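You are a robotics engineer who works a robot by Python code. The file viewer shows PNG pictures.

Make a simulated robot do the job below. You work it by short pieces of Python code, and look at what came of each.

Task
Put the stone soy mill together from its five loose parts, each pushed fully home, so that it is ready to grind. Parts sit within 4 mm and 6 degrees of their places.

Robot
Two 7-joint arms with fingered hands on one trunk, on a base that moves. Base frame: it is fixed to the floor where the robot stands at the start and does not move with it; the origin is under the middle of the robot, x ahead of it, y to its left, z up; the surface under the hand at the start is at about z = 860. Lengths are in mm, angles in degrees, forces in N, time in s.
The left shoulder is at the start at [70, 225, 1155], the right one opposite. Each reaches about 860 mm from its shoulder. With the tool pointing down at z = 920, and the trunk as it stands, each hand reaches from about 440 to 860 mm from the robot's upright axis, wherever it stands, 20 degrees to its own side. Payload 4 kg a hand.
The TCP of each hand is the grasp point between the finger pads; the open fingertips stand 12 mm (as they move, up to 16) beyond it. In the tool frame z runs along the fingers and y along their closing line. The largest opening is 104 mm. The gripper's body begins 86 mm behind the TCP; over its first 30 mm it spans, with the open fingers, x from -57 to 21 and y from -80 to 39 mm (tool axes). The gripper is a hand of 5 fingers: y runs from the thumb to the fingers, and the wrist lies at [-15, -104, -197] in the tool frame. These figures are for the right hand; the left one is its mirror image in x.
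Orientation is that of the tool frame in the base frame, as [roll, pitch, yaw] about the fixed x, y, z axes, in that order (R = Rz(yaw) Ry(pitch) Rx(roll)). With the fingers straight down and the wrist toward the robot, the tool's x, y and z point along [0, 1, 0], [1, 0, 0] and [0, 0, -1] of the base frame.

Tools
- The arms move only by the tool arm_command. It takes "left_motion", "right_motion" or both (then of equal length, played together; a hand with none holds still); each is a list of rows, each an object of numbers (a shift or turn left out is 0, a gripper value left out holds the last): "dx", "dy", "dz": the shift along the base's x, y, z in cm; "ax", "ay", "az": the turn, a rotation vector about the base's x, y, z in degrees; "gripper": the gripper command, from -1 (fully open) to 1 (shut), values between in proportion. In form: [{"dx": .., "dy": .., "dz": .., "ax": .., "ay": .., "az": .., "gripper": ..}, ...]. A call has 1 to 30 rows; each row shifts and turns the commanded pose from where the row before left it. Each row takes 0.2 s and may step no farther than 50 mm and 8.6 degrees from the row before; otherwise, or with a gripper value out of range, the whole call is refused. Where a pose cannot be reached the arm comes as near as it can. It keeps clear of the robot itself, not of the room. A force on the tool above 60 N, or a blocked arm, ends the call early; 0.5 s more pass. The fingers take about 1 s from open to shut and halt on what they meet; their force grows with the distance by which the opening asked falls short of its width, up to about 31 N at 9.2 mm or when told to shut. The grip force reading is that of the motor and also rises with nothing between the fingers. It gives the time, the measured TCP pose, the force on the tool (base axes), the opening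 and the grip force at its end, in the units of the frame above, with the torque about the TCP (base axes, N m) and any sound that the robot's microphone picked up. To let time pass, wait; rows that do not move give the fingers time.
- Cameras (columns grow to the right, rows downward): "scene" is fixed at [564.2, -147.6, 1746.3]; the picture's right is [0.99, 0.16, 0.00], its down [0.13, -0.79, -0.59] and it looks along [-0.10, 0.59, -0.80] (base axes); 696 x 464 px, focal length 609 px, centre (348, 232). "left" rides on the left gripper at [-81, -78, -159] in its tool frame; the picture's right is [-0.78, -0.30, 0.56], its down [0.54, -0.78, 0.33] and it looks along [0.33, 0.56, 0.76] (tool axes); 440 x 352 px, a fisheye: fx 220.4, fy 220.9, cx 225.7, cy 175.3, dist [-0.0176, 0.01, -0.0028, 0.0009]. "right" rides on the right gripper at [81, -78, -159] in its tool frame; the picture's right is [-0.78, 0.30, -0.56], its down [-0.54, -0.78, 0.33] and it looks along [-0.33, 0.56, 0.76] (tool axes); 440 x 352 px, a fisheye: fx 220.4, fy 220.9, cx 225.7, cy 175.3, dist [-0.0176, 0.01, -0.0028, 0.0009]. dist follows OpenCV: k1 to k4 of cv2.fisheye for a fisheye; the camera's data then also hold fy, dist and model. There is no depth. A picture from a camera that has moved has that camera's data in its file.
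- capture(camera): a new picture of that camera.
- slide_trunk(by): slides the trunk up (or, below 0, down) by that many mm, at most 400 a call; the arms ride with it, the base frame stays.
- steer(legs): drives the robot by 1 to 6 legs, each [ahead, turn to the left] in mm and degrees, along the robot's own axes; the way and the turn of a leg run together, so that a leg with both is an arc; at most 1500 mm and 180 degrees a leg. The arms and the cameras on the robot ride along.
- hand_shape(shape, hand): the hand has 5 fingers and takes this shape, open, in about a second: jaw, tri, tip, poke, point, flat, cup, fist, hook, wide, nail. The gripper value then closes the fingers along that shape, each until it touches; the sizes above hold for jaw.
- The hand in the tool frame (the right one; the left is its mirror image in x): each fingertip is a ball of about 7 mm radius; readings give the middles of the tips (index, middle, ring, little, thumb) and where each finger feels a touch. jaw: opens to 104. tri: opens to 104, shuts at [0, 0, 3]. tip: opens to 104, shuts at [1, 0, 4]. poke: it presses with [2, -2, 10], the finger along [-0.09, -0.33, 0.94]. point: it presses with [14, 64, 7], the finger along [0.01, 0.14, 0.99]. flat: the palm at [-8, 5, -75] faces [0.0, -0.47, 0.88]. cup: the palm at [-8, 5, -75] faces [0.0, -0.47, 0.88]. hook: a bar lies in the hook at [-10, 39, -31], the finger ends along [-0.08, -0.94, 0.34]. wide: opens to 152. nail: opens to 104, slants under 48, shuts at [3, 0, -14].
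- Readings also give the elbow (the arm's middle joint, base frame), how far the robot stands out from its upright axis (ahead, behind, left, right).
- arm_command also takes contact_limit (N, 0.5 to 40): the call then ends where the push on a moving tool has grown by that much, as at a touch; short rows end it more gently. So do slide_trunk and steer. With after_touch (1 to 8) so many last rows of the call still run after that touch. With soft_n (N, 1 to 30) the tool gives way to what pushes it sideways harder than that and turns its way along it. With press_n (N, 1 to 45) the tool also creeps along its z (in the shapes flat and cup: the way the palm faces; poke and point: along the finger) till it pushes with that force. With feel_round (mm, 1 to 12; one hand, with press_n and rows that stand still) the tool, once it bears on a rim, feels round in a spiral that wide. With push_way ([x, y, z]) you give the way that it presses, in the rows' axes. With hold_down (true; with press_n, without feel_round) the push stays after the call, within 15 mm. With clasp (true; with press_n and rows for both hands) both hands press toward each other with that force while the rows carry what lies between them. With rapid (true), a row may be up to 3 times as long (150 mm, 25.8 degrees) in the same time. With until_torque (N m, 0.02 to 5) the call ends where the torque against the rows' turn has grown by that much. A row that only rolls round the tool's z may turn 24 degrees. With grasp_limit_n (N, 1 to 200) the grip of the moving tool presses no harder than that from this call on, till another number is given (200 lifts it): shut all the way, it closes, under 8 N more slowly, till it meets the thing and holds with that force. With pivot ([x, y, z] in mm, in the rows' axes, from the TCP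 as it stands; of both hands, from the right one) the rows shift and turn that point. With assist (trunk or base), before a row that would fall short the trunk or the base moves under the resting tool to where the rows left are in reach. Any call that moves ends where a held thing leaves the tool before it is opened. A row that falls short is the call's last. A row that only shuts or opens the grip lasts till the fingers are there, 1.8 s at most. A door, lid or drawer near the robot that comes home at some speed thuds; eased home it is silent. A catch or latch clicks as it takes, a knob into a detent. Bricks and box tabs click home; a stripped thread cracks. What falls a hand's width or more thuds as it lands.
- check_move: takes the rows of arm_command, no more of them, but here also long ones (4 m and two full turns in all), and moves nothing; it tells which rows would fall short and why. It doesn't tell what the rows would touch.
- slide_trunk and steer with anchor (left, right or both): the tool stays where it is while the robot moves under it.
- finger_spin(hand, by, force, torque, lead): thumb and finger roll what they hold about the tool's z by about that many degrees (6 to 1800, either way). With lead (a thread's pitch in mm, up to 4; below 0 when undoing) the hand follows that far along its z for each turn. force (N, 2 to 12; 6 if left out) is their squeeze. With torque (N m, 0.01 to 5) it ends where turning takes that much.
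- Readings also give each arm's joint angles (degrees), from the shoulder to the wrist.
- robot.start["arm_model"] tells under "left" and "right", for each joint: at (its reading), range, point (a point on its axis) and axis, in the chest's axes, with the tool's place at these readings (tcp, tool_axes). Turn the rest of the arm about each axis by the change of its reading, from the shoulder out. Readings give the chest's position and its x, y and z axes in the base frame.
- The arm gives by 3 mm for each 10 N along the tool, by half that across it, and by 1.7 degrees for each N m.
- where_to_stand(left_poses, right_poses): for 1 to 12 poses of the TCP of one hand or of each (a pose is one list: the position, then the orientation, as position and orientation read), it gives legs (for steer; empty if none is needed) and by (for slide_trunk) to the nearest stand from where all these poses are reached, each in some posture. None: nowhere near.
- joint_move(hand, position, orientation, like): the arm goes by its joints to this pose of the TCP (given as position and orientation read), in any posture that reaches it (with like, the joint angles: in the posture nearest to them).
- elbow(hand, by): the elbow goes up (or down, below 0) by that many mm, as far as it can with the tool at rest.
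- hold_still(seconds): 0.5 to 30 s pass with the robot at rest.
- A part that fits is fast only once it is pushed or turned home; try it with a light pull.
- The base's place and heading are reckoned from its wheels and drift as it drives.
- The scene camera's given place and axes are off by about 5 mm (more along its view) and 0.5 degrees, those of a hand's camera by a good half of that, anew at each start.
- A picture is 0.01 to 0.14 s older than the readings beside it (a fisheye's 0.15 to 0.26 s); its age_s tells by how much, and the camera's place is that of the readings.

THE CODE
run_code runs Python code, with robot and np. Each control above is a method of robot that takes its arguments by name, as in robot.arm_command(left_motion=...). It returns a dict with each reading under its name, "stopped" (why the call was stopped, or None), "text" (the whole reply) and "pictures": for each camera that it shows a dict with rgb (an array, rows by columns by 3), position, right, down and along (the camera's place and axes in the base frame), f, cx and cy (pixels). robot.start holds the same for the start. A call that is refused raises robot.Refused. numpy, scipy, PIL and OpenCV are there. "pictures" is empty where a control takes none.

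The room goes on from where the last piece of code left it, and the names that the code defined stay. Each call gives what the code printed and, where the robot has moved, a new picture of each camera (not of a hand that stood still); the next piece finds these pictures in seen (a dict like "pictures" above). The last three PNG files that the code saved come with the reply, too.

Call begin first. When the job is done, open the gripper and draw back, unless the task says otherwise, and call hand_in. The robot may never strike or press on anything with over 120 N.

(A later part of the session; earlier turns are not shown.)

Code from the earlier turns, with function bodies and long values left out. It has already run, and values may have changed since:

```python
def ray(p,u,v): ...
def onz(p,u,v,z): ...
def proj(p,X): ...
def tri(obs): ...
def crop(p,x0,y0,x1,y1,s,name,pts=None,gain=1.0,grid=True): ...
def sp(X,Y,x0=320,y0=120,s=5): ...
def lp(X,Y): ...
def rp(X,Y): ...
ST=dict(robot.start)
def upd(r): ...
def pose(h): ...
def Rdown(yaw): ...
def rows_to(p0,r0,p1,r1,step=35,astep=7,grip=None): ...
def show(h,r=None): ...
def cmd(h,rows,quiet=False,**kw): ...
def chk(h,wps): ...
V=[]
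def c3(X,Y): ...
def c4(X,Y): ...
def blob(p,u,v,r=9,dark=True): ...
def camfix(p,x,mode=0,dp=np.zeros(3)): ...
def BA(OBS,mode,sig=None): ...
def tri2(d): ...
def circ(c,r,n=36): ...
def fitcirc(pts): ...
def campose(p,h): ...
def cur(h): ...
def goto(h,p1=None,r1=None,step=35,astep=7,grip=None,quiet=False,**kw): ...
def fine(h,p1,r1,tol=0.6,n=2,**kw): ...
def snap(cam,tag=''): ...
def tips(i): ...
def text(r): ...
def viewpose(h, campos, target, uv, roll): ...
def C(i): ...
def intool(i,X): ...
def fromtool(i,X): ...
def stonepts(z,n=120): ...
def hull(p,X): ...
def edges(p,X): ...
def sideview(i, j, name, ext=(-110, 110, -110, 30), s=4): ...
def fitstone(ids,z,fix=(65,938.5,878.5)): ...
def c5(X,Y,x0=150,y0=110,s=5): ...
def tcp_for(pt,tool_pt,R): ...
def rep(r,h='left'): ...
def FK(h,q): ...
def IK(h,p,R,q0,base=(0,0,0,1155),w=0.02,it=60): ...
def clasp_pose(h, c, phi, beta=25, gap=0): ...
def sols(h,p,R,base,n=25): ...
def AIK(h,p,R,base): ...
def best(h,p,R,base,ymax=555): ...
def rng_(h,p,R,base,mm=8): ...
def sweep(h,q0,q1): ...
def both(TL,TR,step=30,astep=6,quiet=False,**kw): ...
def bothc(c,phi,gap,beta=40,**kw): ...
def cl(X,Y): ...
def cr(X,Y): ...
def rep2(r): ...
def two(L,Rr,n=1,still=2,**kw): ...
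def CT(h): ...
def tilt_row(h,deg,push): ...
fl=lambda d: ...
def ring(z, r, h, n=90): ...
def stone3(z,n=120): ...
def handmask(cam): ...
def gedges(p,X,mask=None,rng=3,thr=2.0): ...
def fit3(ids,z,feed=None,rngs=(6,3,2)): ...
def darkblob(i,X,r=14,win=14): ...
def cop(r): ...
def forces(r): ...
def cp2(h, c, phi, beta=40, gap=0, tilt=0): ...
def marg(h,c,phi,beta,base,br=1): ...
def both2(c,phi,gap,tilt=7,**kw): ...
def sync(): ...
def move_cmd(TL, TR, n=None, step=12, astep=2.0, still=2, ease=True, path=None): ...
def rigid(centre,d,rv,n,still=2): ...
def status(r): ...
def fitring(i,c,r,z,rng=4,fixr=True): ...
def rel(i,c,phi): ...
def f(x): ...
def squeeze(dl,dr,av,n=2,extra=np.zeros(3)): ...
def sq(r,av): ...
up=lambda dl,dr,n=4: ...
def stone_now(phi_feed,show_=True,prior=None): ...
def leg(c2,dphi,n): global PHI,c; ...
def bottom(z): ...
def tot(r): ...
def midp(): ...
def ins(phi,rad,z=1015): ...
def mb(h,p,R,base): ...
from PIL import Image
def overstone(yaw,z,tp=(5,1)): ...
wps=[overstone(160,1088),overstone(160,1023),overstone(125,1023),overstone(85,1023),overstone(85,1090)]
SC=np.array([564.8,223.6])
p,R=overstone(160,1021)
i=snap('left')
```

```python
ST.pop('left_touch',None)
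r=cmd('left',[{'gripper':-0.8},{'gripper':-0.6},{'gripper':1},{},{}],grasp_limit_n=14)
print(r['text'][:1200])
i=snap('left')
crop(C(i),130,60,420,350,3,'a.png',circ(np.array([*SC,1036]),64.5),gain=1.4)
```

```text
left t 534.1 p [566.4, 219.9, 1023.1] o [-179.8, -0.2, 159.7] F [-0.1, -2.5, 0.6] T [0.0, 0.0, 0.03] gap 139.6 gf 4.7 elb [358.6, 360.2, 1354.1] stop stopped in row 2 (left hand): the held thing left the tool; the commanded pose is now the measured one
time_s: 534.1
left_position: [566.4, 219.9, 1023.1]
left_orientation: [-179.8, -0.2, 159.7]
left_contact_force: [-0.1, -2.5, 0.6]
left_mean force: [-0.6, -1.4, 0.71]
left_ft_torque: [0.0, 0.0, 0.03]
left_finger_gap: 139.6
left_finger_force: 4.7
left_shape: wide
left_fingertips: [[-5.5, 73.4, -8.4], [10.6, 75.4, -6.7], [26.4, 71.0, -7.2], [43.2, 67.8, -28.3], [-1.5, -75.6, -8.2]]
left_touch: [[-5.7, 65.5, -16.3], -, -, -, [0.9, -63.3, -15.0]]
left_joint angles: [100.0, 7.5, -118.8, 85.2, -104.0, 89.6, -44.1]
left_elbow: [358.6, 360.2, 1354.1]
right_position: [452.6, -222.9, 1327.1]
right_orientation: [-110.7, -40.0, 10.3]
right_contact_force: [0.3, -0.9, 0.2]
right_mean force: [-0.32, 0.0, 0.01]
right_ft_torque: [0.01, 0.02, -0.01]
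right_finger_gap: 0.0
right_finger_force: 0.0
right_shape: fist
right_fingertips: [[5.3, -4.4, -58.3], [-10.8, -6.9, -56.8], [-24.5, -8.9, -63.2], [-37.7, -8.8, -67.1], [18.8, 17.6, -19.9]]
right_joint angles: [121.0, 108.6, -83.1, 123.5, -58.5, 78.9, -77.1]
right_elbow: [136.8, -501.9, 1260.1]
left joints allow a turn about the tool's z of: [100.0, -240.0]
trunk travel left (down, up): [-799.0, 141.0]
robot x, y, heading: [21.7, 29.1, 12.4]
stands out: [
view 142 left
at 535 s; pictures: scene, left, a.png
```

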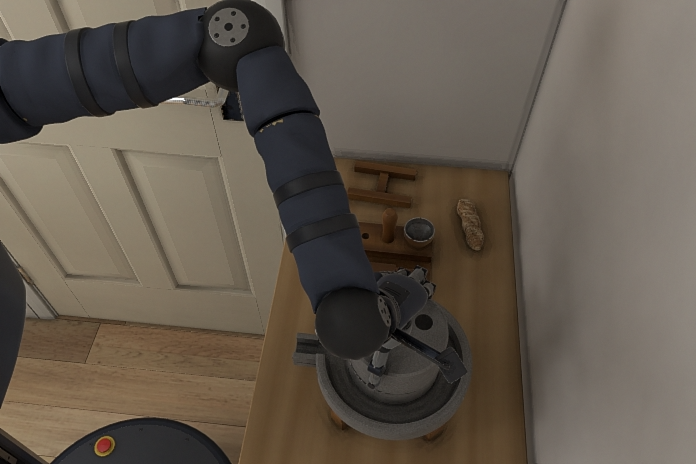

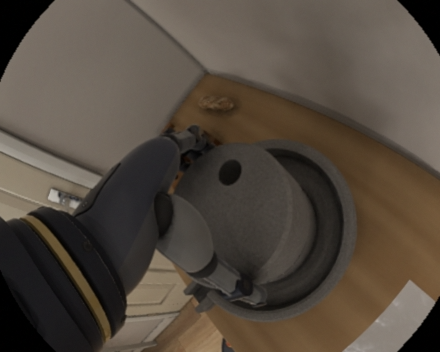

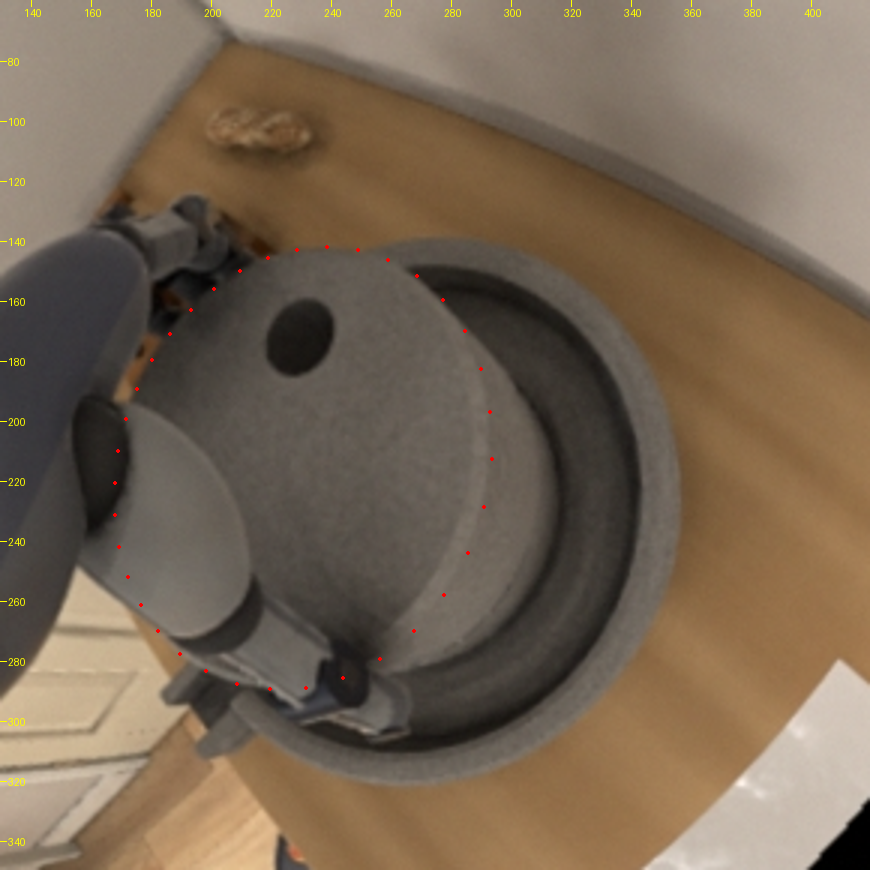

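```python
r=cmd('left',[{'gripper':1},{},{}],grasp_limit_n=12)
print(r.get('left_touch'), r['left_fingertips'])
p,R=cur('left'); print(p)
piv=[float(SC[0]-p[0]),float(SC[1]-p[1]),0.0]
print(piv)
r=cmd('left',[{'az':-3}]*5+[{},{}],pivot=piv)
print(r.get('left_touch'), r['left_fingertips'])
i=snap('left')
b=darkblob(i,np.array([SC[0]+34.3*np.cos(np.radians(14)),SC[1]+34.3*np.sin(np.radians(14)),1037]))
print(b)
crop(C(i),130,60,420,350,3,'a.png',circ(np.array([*SC,1036]),64.5),gain=1.4)
```

```text
left t 535.5 p [566.9, 220.4, 1024.1] o [179.8, -0.1, 159.7] F [-0.1, -1.2, 2.3] T [0.09, -0.1, -0.02] gap 126.8 gf 12.4 elb [356.3, 359.6, 1352.5] stop None
[[-5.6, 64.3, -14.1], [10.6, 65.8, -3.7], [26.3, 62.1, -7.7], None, [-0.4, -63.3, -14.9]] [[-6.1, 71.7, -4.9], [11.0, 71.1, -3.9], [28.3, 67.0, -3.7], [43.2, 63.5, -24.1], [-1.5, -69.8, -4.4]]
[ 567.86  220.62 1022.91]
[-3.055663674194193, 2.976231169497879, 0.0]
left t 537.1 p [566.5, 220.0, 1023.7] o [179.9, -0.3, 146.0] F [-1.7, 1.6, 4.7] T [0.02, -0.01, 0.49] gap 126.8 gf 12.2 elb [353.4, 384.1, 1349.8] stop None
[[-5.8, 66.4, -14.9], [11.0, 66.0, -2.6], [25.8, 62.8, -8.1], None, [-0.1, -63.5, -15.6]] [[-4.9, 72.1, -5.5], [11.2, 70.9, -3.0], [28.3, 67.0, -3.7], [43.2, 63.5, -24.1], [-1.5, -69.8, -4.4]]
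view 143 left 
(np.float64(228.7876152264502), np.float64(172.11434013871252))
at 538 s; pictures: scene, left, a.png
```

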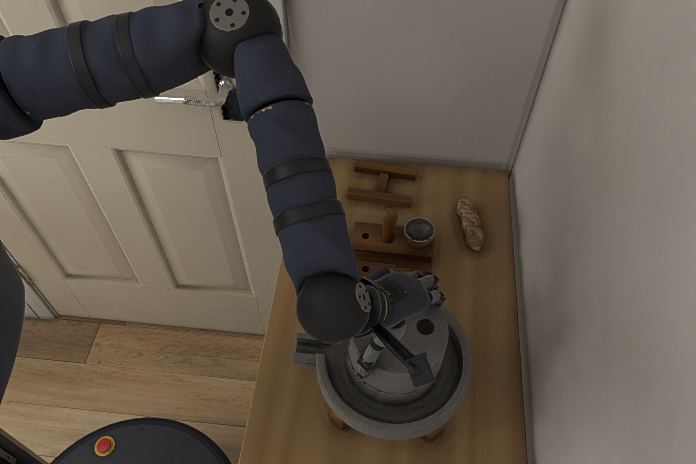

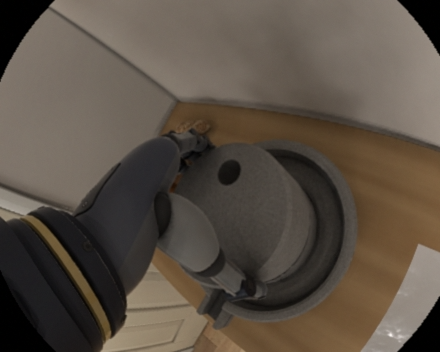

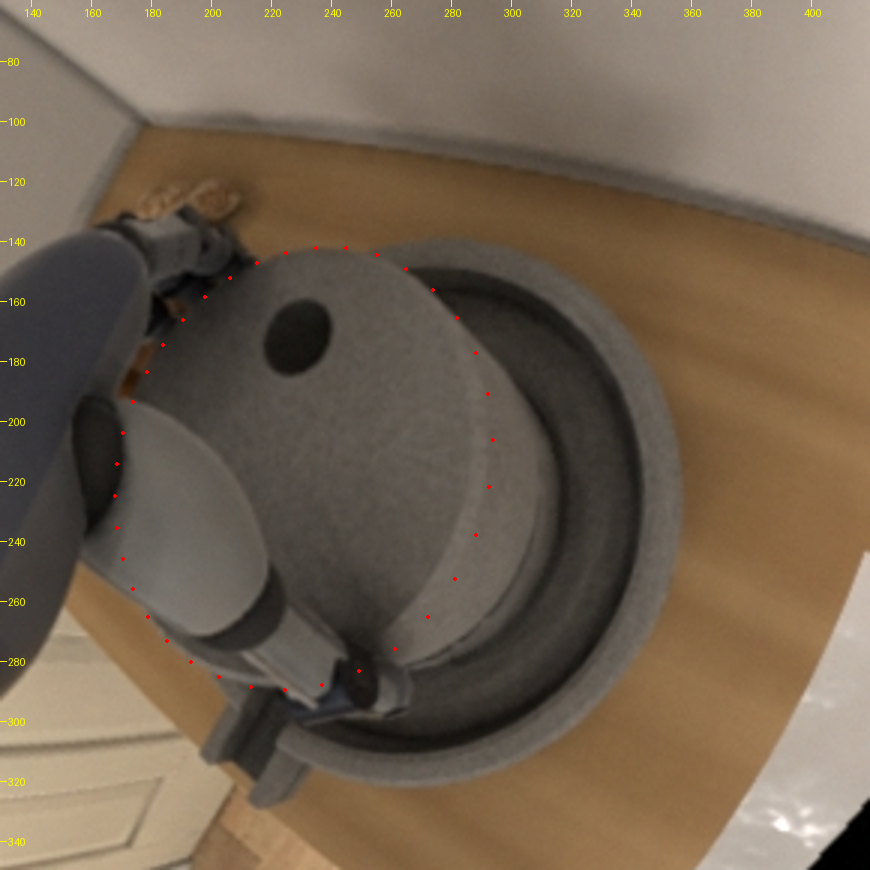

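```python
for k in range(2):
    p,R=cur('left')
    piv=[float(SC[0]-p[0]),float(SC[1]-p[1]),0.0]
    r=cmd('left',[{'az':-3.1}]*10+[{},{}],pivot=piv)
    print(r.get('left_touch'), r['left_joint angles'])
    if r['stopped']: break
i=snap('left')
b=darkblob(i,fromtool(i,intool(143,onz(C(143),228.8,172.1,1037))))
X=onz(C(i),b[0],b[1],1037); print(b,X,np.degrees(np.arctan2(X[1]-SC[1],X[0]-SC[0])))
```

```text
left t 540.1 p [563.9, 219.0, 1022.5] o [-179.8, -0.1, 114.6] F [0.3, 0.9, 3.9] T [0.08, -0.11, 0.51] gap 126.4 gf 11.7 elb [328.7, 433.2, 1362.0] stop None
[[-6.9, 65.3, -13.2], [9.3, 65.6, -2.7], [25.1, 61.9, -8.5], None, [-0.7, -63.4, -14.5]] [102.2, 20.6, -120.4, 102.1, -123.7, 67.9, -73.5]
left t 542.5 p [561.9, 220.5, 1023.6] o [-179.9, -0.1, 83.5] F [-2.6, 0.4, 3.4] T [0.0, 0.03, 0.52] gap 126.3 gf 11.8 elb [301.1, 467.6, 1367.2] stop None
[[-6.9, 65.0, -14.0], [8.5, 65.9, -3.1], [25.4, 62.7, -7.4], None, [-2.4, -63.4, -13.9]] [104.1, 28.5, -123.6, 104.2, -125.5, 44.8, -102.3]
view 144 left 
(np.float64(230.21794790784668), np.float64(171.90063693462574)) [ 588.61  197.9  1037.  ] -47.19027865798785
at 543 s; pictures: scene, left
```

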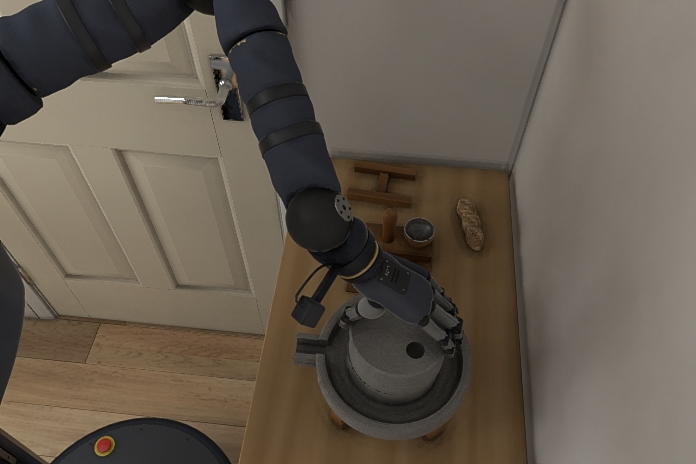

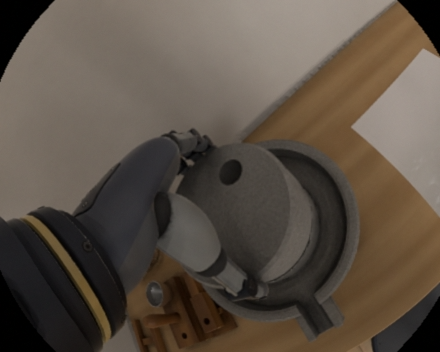

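```python
p,R=cur('left')
piv=[float(SC[0]-p[0]),float(SC[1]-p[1]),0.0]
r=cmd('left',[{'az':0.8},{}],pivot=piv)
r=cmd('left',[{'gripper':-1},{},{}])
if r['left_finger_gap']<148: r=cmd('left',[{'gripper':-1},{},{}])
print(r.get('left_touch'))
p,R=cur('left')
r=goto('left',p+[0,0,70],Rdown(83.5),step=15)
i=snap('left')
```

```text
left t 543.5 p [562.0, 220.4, 1023.6] o [-180.0, -0.2, 83.8] F [-4.8, 1.8, 3.6] T [-0.02, -0.02, 0.37] gap 126.3 gf 12.0 elb [301.1, 466.8, 1368.9] stop None
left t 546.0 p [562.3, 220.8, 1023.3] o [180.0, -0.3, 84.1] F [0.7, 0.4, 0.5] T [-0.01, 0.05, -0.03] gap 151.7 gf 0.1 elb [300.2, 468.6, 1364.3] stop None
None
left t 547.5 p [564.5, 220.3, 1093.7] o [-179.6, -0.1, 83.1] F [0.0, -0.7, -0.1] T [-0.04, 0.0, 0.04] gap 151.8 gf 0.1 elb [286.1, 472.4, 1406.3] stop None
   cam-derived [ 565.87  221.33 1093.19] [-179.68   -0.09   83.05]
view 145 left
at 548 s; pictures: scene, left
```

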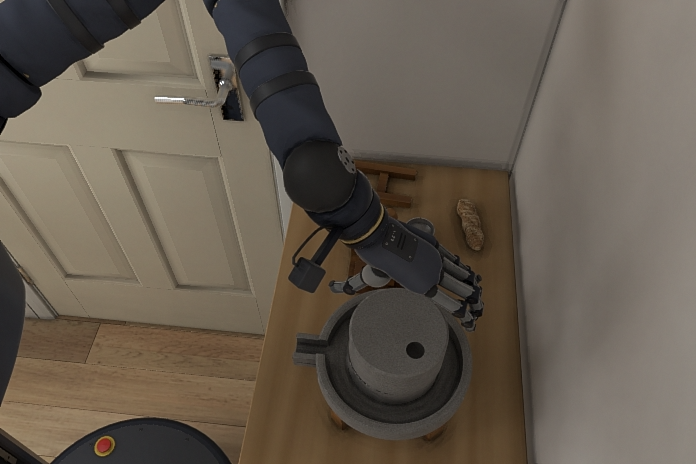

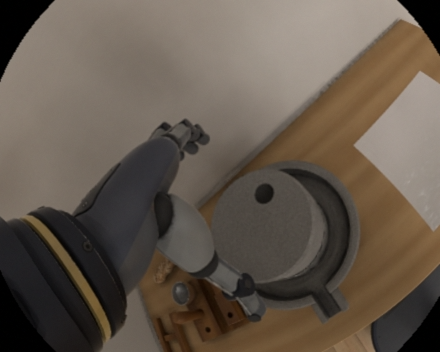

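```python
r=robot.hand_shape(shape='jaw',hand='left'); upd(r)
wps=[(np.array([548,391,1095.]),Rdown(70)),(np.array([548,391,1020.]),Rdown(62))]
o=chk('left',wps)
```

```text
left hand would fall short: row 2 (row 2: joint 7 at its end (1 is at the shoulder); short by 52.0 mm and 6.0 degrees; another posture of the arm reaches the last pose; with assist the robot looks for a place from which the rows are in reach)
left fingertips at the last pose, as now bent (base frame): [[596.0, 358.0, 1017.0], [606.0, 372.0, 1016.0], [615.0, 386.0, 1020.0], [618.0, 401.0, 1037.0], [493.0, 418.0, 1017.0]]
at 549 s; pictures: scene, left
```

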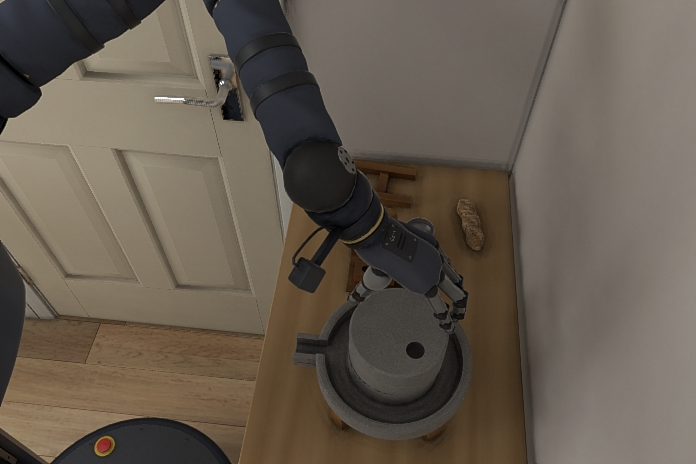

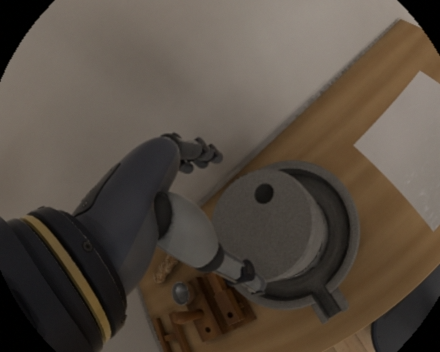

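```python
wps=[(np.array([520,430,1095.]),Rdown(88)),(np.array([520,430,1015.]),Rdown(85))]
o=chk('left',wps)
if 'every row' in o['text']:
    goto('left',*wps[0]); goto('left',*wps[1],step=25)
    i=snap('left')
    Image.fromarray(V[i]['rgb']).resize((1320,1056),Image.BICUBIC).save('l.png')
```

```text
every row is in reach
left fingertips at the last pose, as now bent (base frame): [[577.0, 418.0, 1012.0], [580.0, 435.0, 1011.0], [583.0, 452.0, 1015.0], [580.0, 467.0, 1032.0], [459.0, 434.0, 1012.0]]
left t 550.9 p [516.4, 428.3, 1094.9] o [-180.0, 0.1, 87.9] F [0.0, 0.1, -0.1] T [0.02, 0.02, 0.01] gap 103.3 gf 0.0 elb [138.7, 579.3, 1362.7] stop None
   cam-derived [ 517.15  428.7  1095.43] [179.97   0.22  87.92]
left t 552.3 p [519.1, 427.9, 1015.9] o [179.7, 0.0, 85.0] F [-0.1, 0.2, -1.0] T [-0.01, 0.0, -0.02] gap 103.3 gf 0.1 elb [155.8, 574.9, 1335.0] stop None
   cam-derived [ 519.74  428.57 1014.28] [179.64   0.01  84.93]
view 146 left
at 553 s; pictures: scene, left, l.png
```

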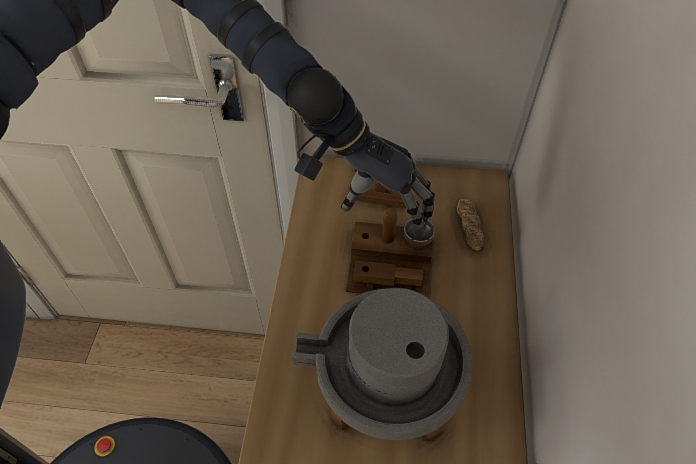

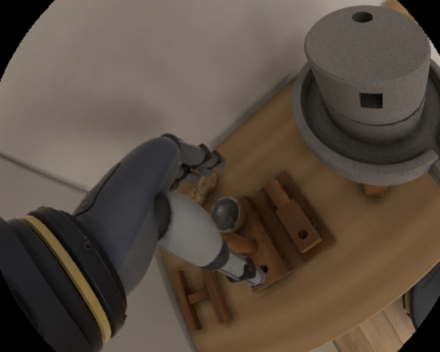

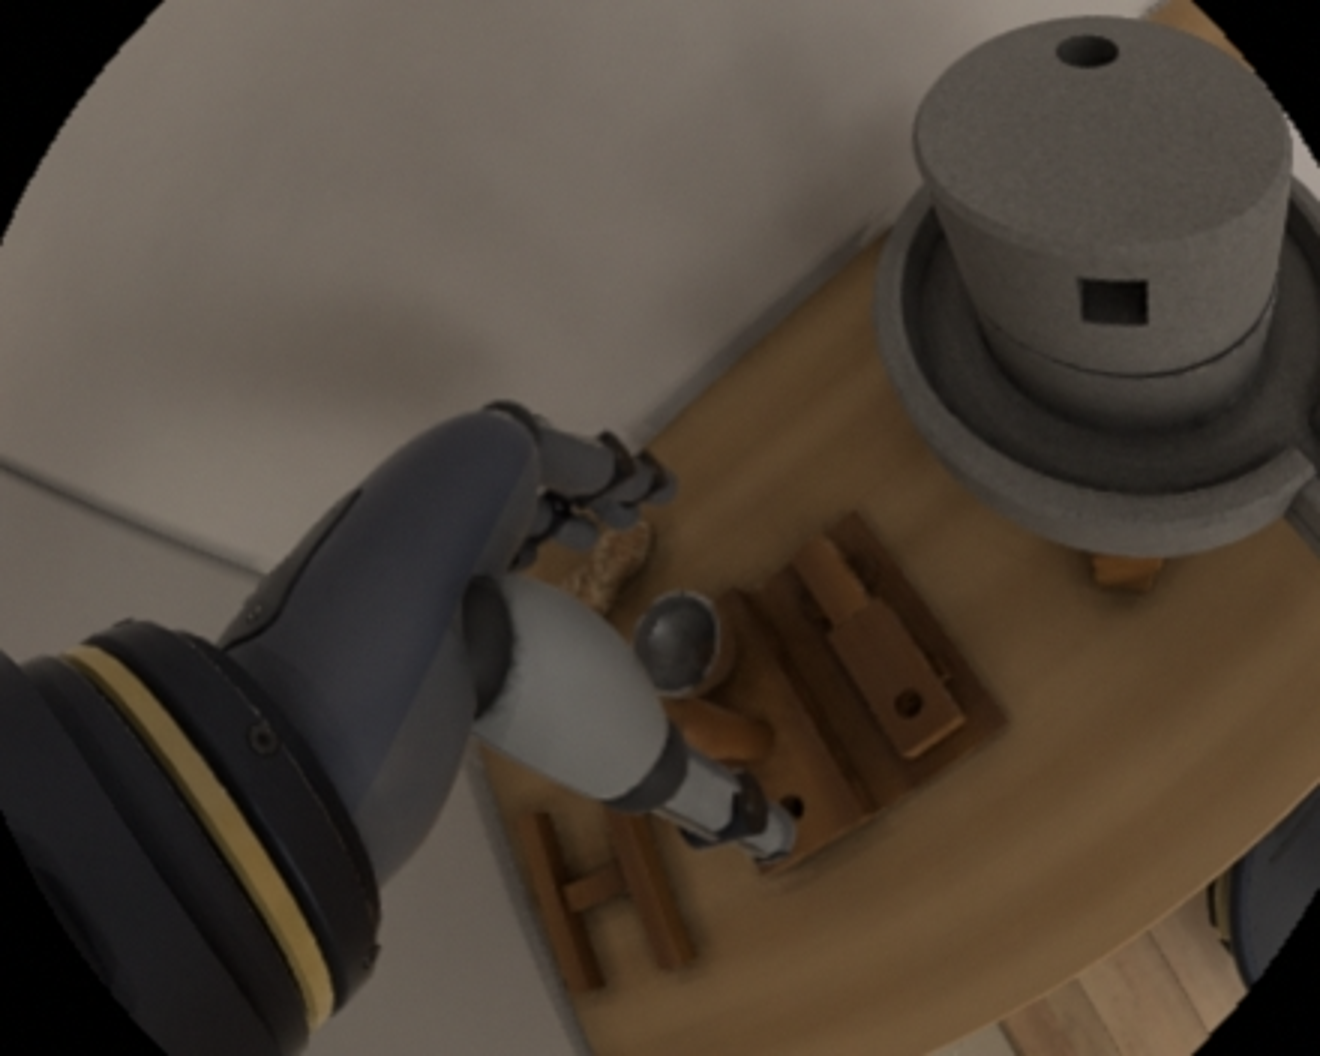

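```python
crop(C(146),345,75,400,130,18,'a.png',gain=1.6)
crop(C(146),245,160,345,270,10,'b.png',gain=2.0)
b=blob(V[146],362,17,14); print(b, onz(C(146),b[0],b[1],1037))
print(fitring(146,SC,64.5,1034.3), fitring(145,SC,64.5,1034.3))
b=darkblob(145,np.array([588.6,198,1037])); print(b,onz(C(145),b[0],b[1],1037))
```

```text
(np.float64(362.1231834695731), np.float64(16.854995458673933)) [ 588.07  199.95 1037.  ]
(array([565.51, 224.39]), 64.5, np.float64(0.33), 122) (array([566.96, 222.85]), 64.5, np.float64(0.5), 112)
(np.float64(263.8827442628443), np.float64(193.38175117853982)) [ 590.68  198.08 1037.  ]
at 553 s; pictures: a.png, b.png
```

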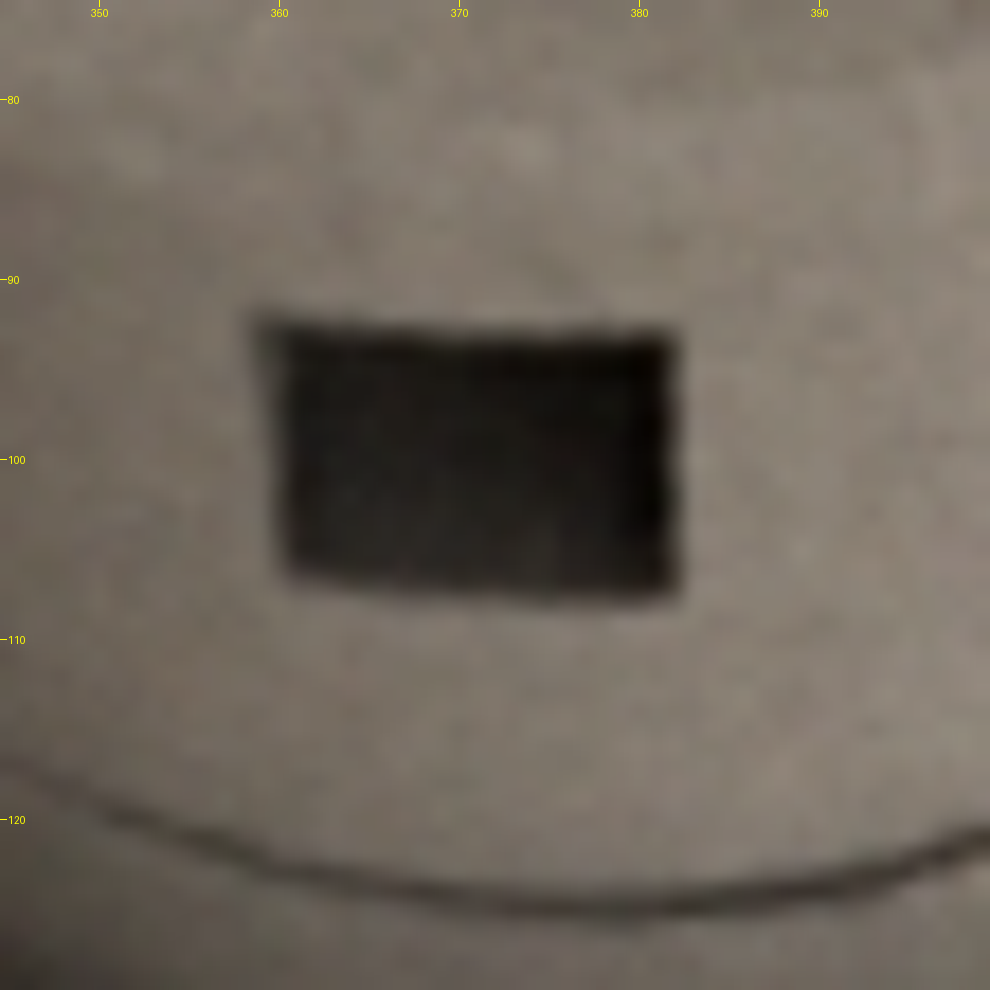

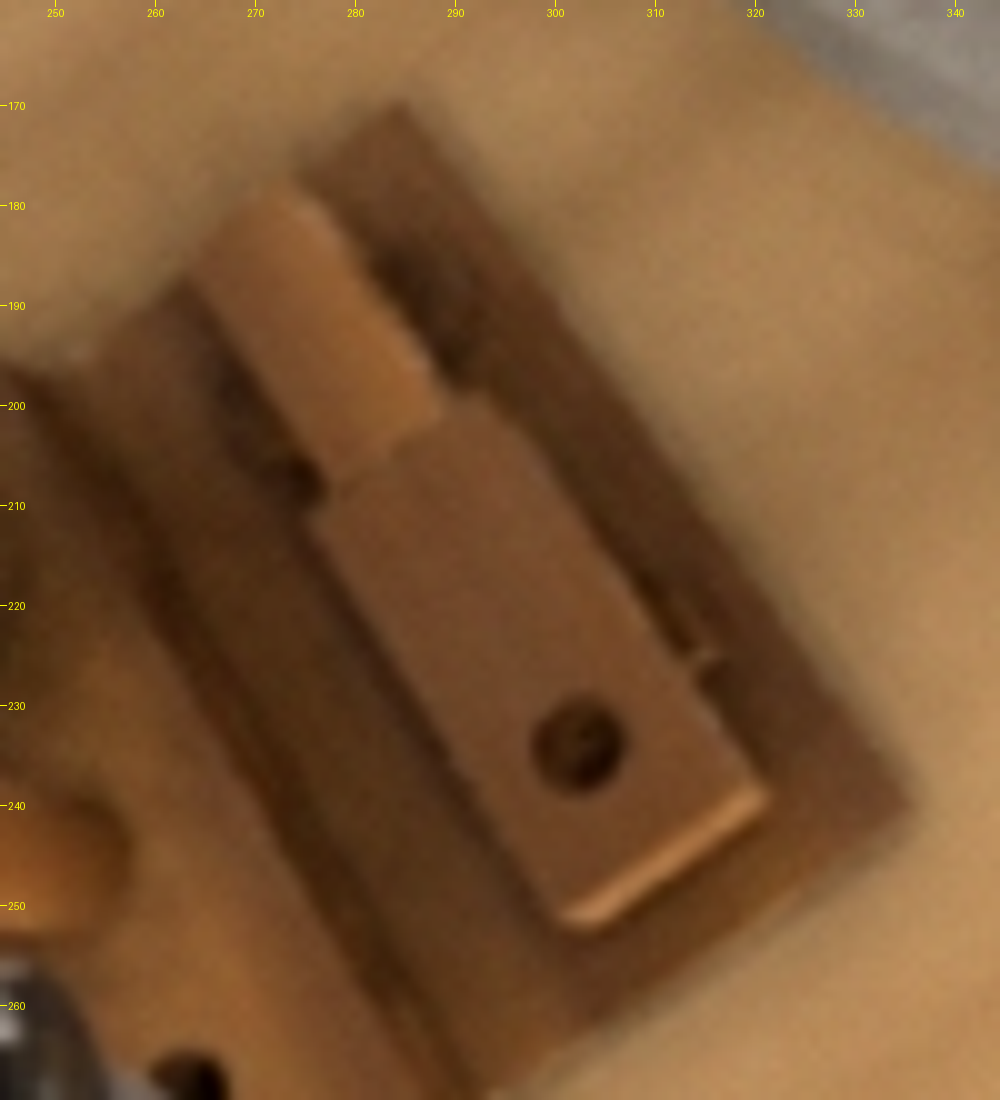

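```python
def oncyl(i,u,v,c,R=65):
    p=C(i); d=ray(p,u,v); 
    if isinstance(d,tuple): o,d=d
    else: o=np.array(p['position'])
    a=d[0]**2+d[1]**2; e=o[:2]-c; b=2*(e@d[:2]); cc=e@e-R*R
    t=(-b-np.sqrt(b*b-4*a*cc))/(2*a)
    X=o+t*d
    return X,np.degrees(np.arctan2(X[1]-c[1],X[0]-c[0]))
c146=np.array([565.51,224.39])
sk146={'TL':(358.6,92.0),'TR':(382.3,92.7),'BR':(382.2,108.0),'BL':(360.3,106.5)}
for k,(u,v) in sk146.items(): print(k,oncyl(146,u,v,c146))
print('seam',oncyl(146,378,125,c146))
# further views
wps=[(np.array([500,400,975.]),Rdown(95))]
o=chk('left',wps)
print(V[146]['position'],C(146)['position'])
```

```text
TL (array([ 528.85,  278.06, 1026.54]), np.float64(124.33399903045502))
TR (array([ 514.03,  264.07, 1026.7 ]), np.float64(142.37612346431072))
BR (array([ 514.14,  264.22, 1005.97]), np.float64(142.21229744714827))
BL (array([ 529.14,  278.26, 1006.39]), np.float64(124.02324936172748))
seam (array([516.69, 267.3 , 978.37]), np.float64(138.683814318911))
every row is in reach
left fingertips at the last pose, as now bent (base frame): [[561.0, 401.0, 969.0], [559.0, 418.0, 969.0], [559.0, 434.0, 972.0], [551.0, 448.0, 989.0], [441.0, 396.0, 971.0]]
[ 434.   355.  1173.3] [ 433.54  356.49 1173.33]
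at 553 s; pictures: scene
```

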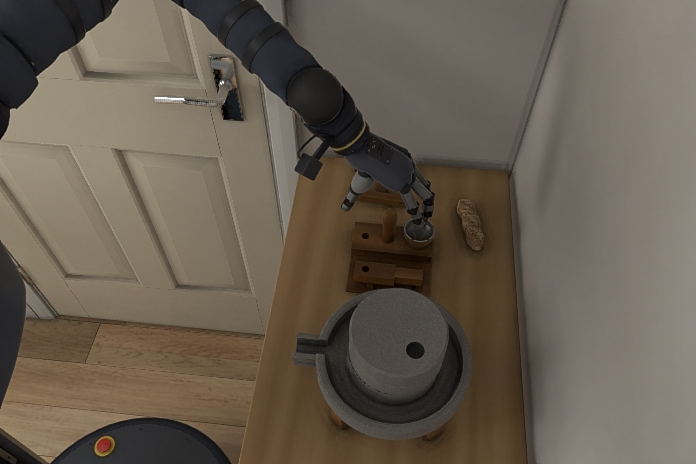

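```python
goto('left',np.array([500,400,975.]),Rdown(95),step=20)
i=snap('left')
Image.fromarray(V[i]['rgb']).resize((1320,1056),Image.BICUBIC).save('l.png')
```

```text
left t 553.7 p [500.6, 400.5, 975.2] o [-179.8, 0.2, 95.0] F [-0.5, 0.1, -0.6] T [-0.01, -0.03, -0.02] gap 103.3 gf 0.0 elb [168.9, 571.9, 1308.9] stop None
   cam-derived [502.1  400.77 975.56] [-179.83    0.22   95.02]
view 147 left
at 554 s; pictures: scene, left, l.png
```

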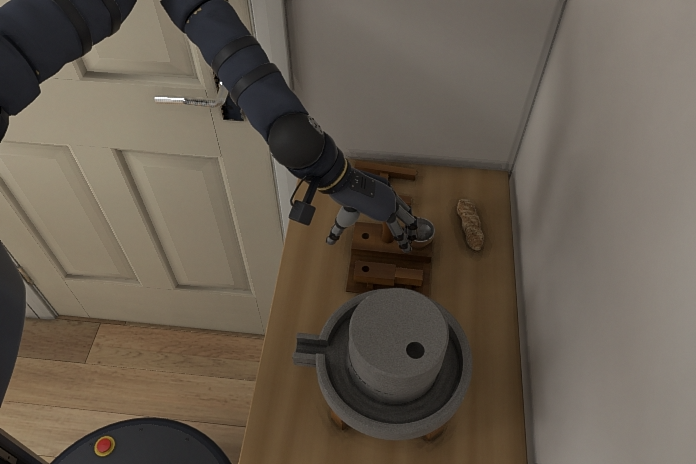

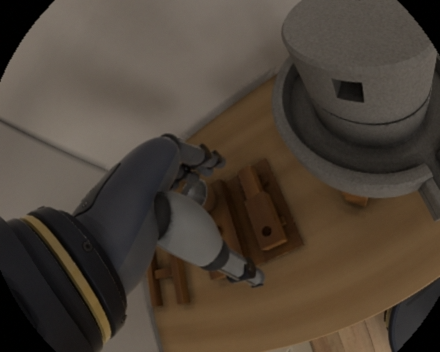

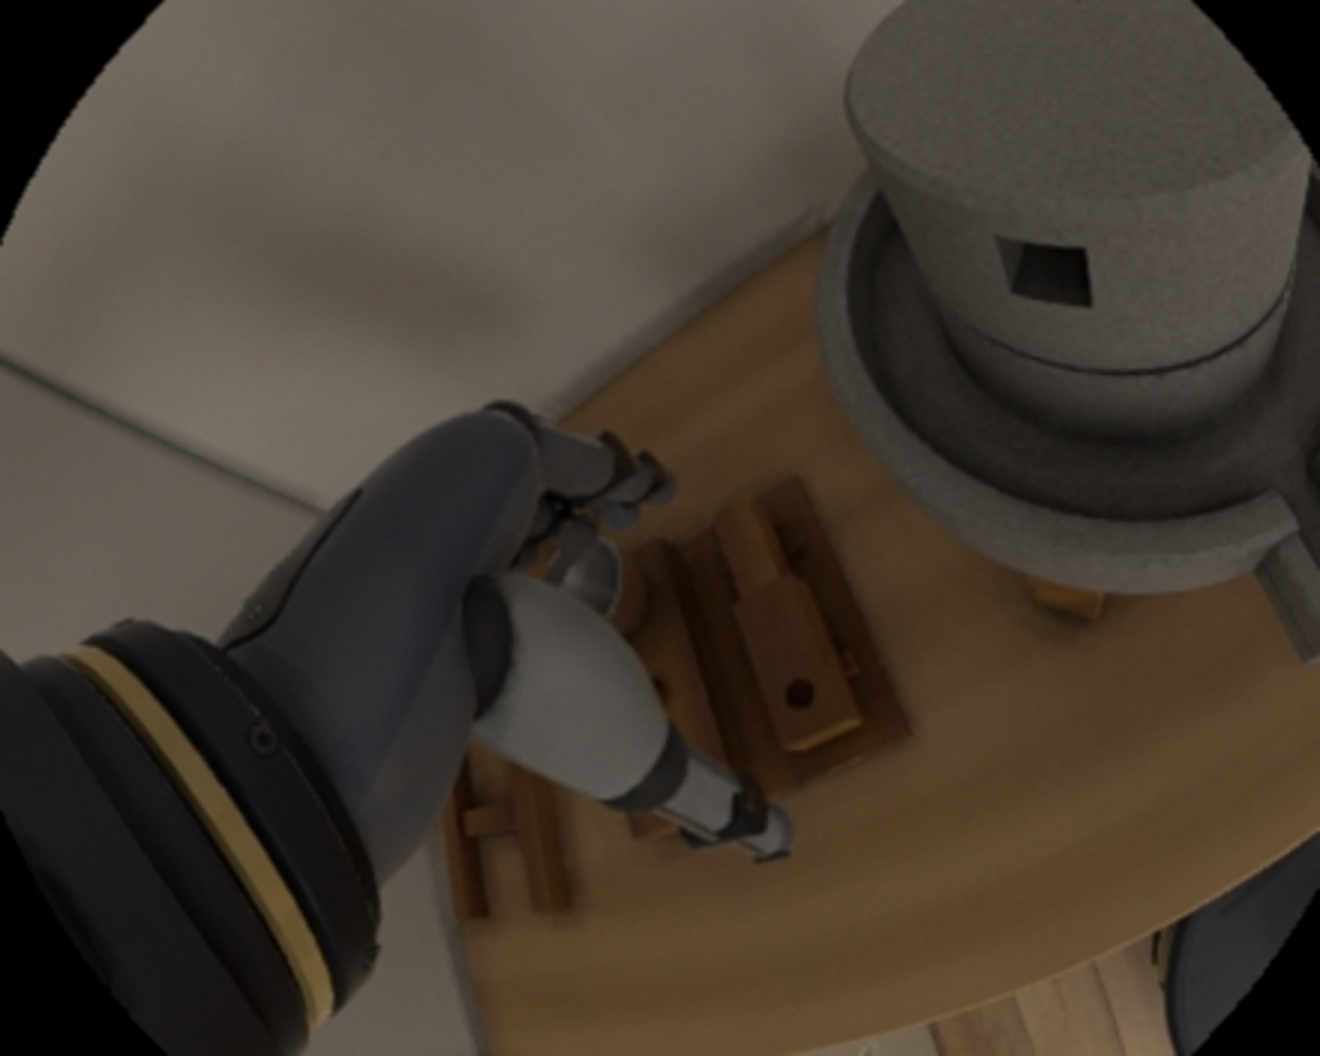

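```python
crop(C(147),320,65,380,125,16,'a.png',gain=1.6)
crop(C(147),220,150,320,265,9,'b.png',gain=2.2)
print(fitring(147,SC,64.5,1034.3))
wps=[(np.array([510,400,995.]),Rdown(140)),(np.array([518,404,985.]),Rdown(184))]
o=chk('left',wps)
if 'every row' in o['text']:
    goto('left',*wps[0]); i=snap('left'); goto('left',*wps[1],step=25)
    i=snap('left')
    Image.fromarray(np.clip(V[i]['rgb']*1.5,0,255).astype(np.uint8)).resize((1320,1056),Image.BICUBIC).save('l.png')
```

```text
(array([566.  , 224.66]), 64.5, np.float64(0.36), 72)
every row is in reach
left fingertips at the last pose, as now bent (base frame): [[520.0, 463.0, 981.0], [503.0, 462.0, 981.0], [487.0, 462.0, 984.0], [472.0, 455.0, 1001.0], [522.0, 344.0, 982.0]]
left t 556.1 p [508.5, 399.8, 993.7] o [179.8, -0.1, 140.4] F [-0.2, 0.6, 0.9] T [0.02, 0.01, -0.03] gap 103.3 gf 0.0 elb [231.9, 538.2, 1303.7] stop None
   cam-derived [510.25 399.44 993.92] [179.82  -0.12 140.41]
view 148 left 
left t 558.3 p [516.9, 405.4, 984.3] o [179.9, -0.3, -176.1] F [-0.6, -1.0, -0.3] T [-0.03, 0.01, 0.02] gap 103.3 gf 0.0 elb [287.7, 494.4, 1279.7] stop None
   cam-derived [518.   405.2  983.68] [ 179.89   -0.37 -176.06]
view 149 left
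at 559 s; pictures: scene, left, a.png, b.png, l.png
```

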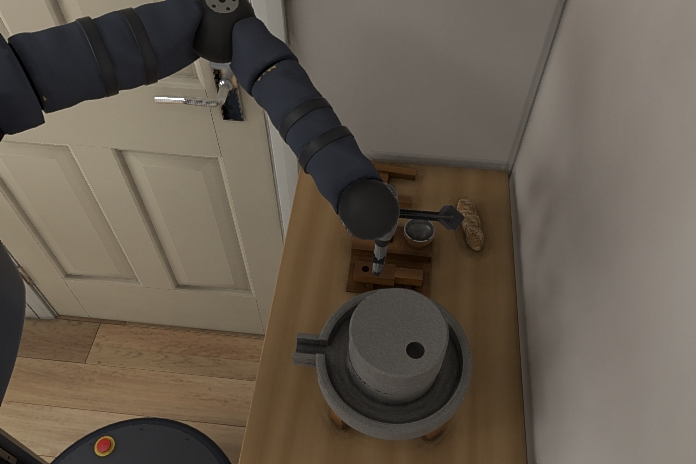

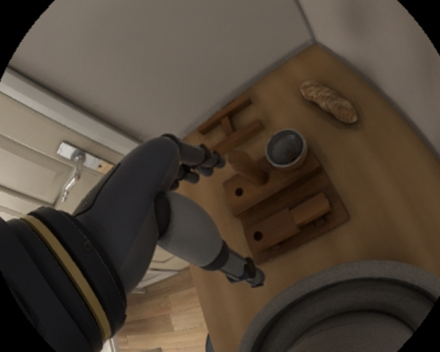

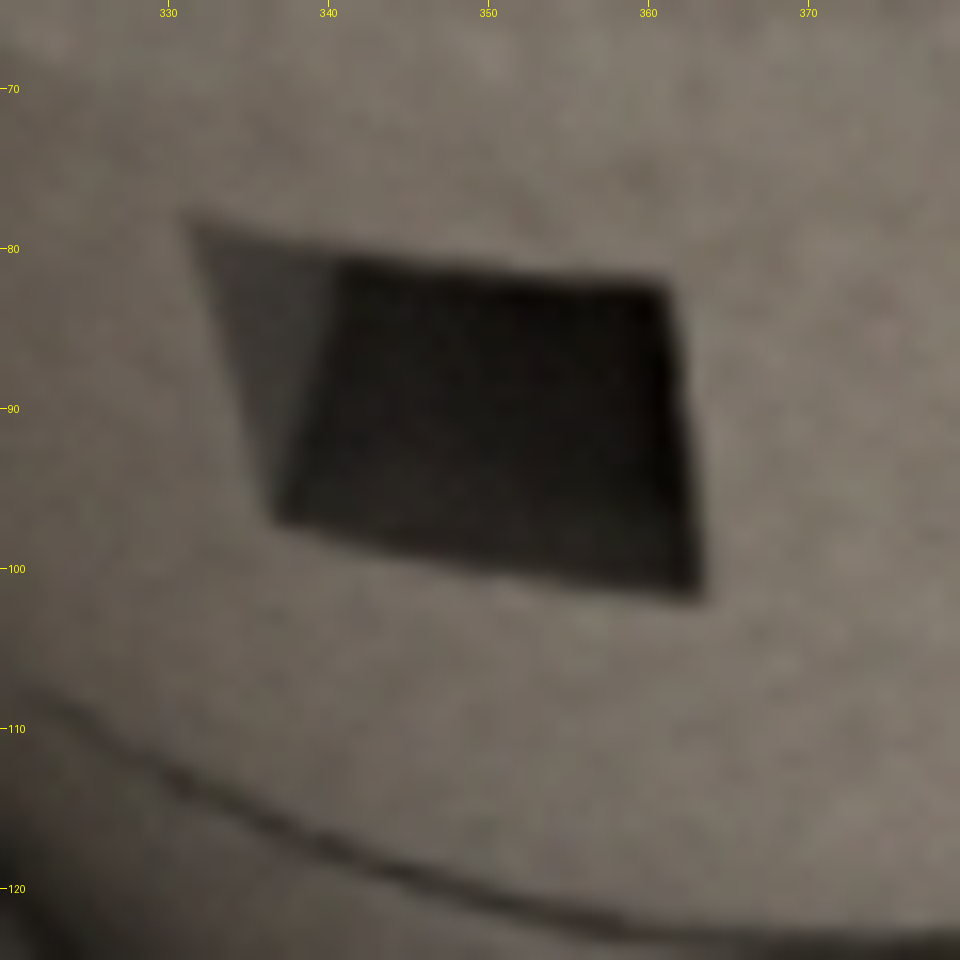

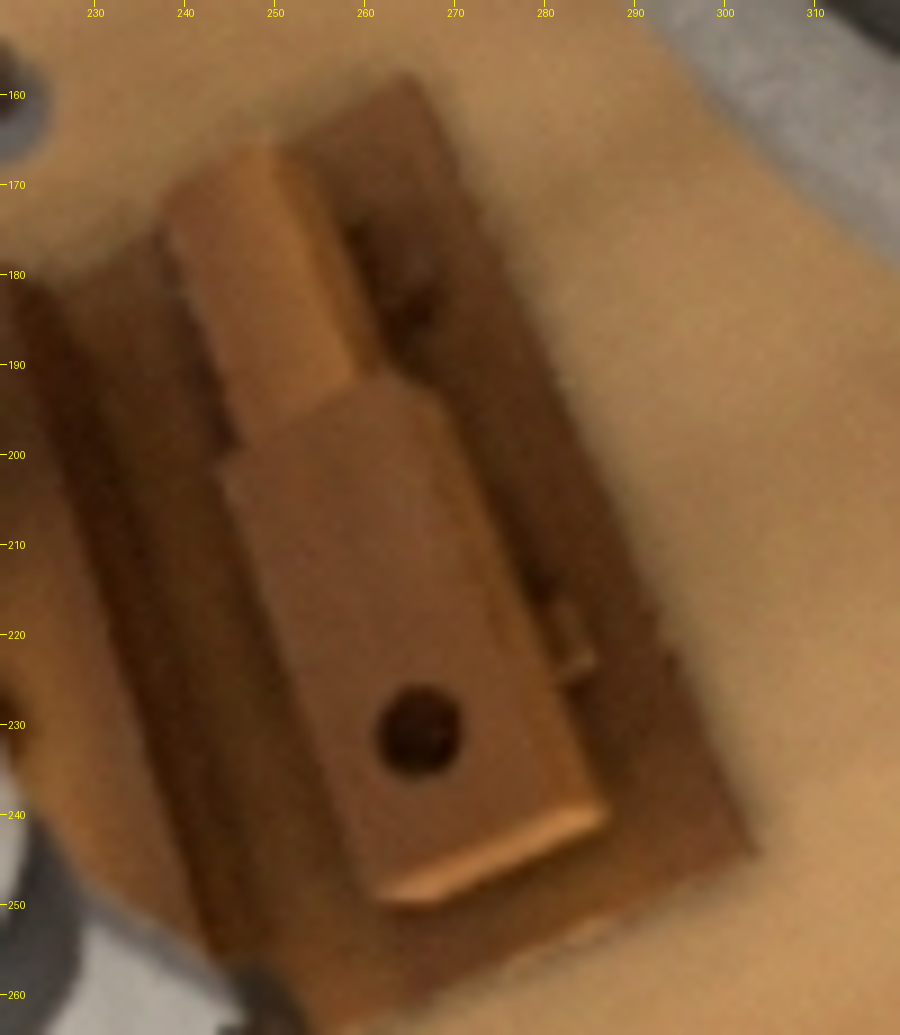

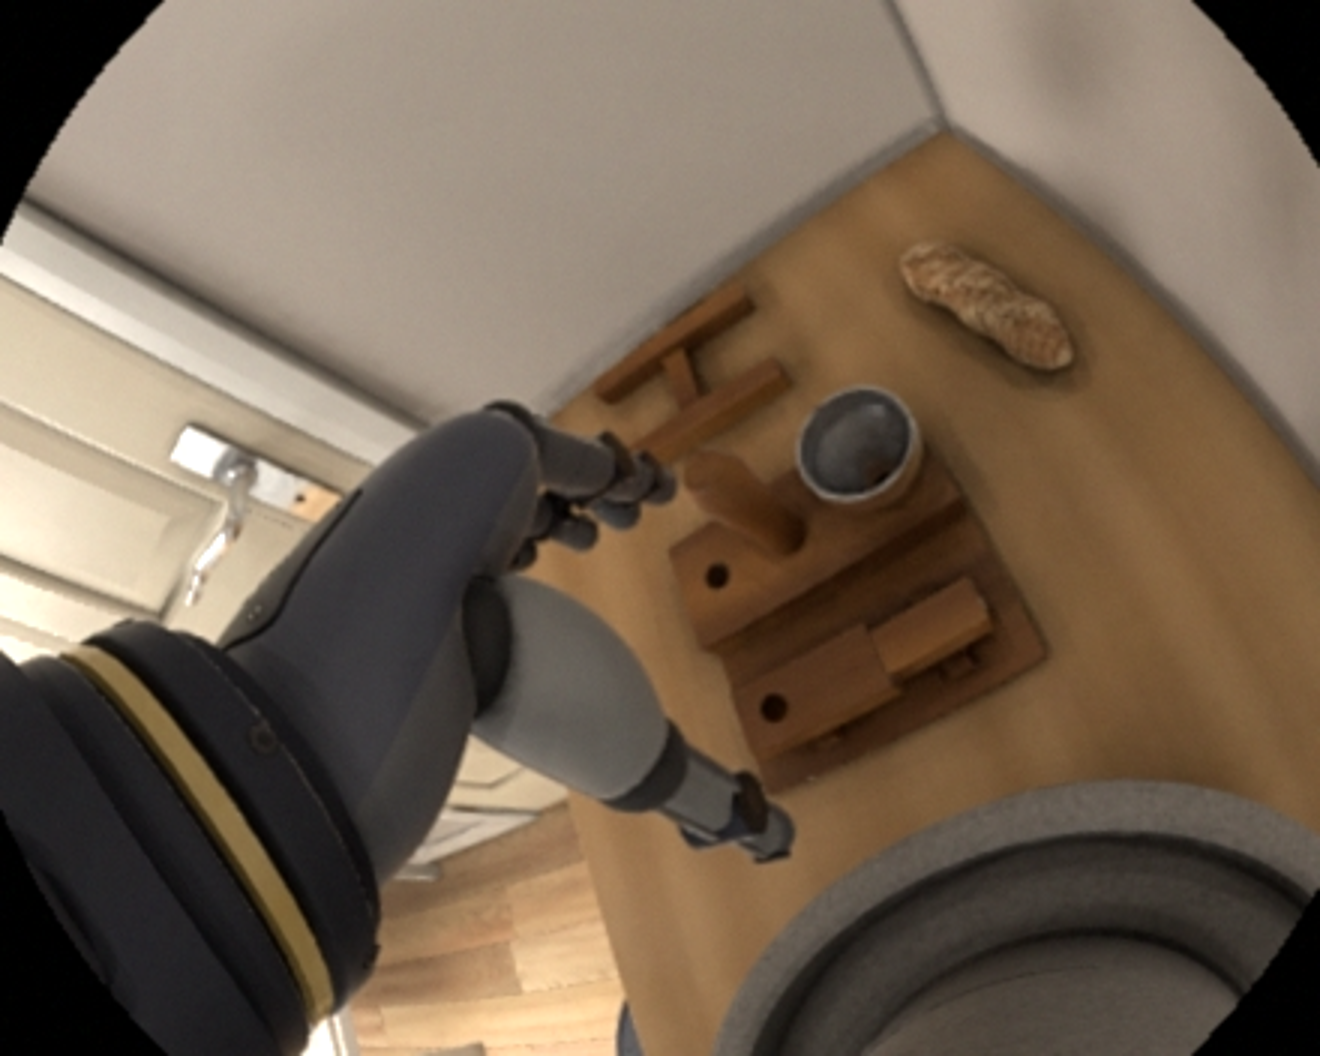

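```python
sk147={'TL':(330.8,77.8),'TR':(361.3,82.0),'BR':(363.7,102.2),'BL':(336.3,97.0)}
c147=np.array([566.0,224.66])
for k,(u,v) in sk147.items(): print(k,oncyl(147,u,v,c147))
print('seam',oncyl(147,350,121,c147))
crop(C(149),235,180,355,275,8,'a.png',gain=2.2)
uv=proj(C(148),np.array([535,405,890.])); print(uv)
u,v=np.array(uv).ravel()[:2].astype(int)
crop(C(148),u-55,v-55,u+55,v+55,9,'b.png',gain=2.2)
```

```text
TL (array([ 529.38,  278.36, 1027.4 ]), np.float64(124.29513819427241))
TR (array([ 514.4 ,  264.18, 1027.13]), np.float64(142.55363911070114))
BR (array([ 514.41,  264.21, 1006.3 ]), np.float64(142.52625762179744))
BL (array([ 529.47,  278.42, 1006.86]), np.float64(124.19825275465567))
seam (array([523.52, 273.86, 978.4 ]), np.float64(130.81160934135897))
[[278.47 209.88]]
at 559 s; pictures: a.png, b.png
```

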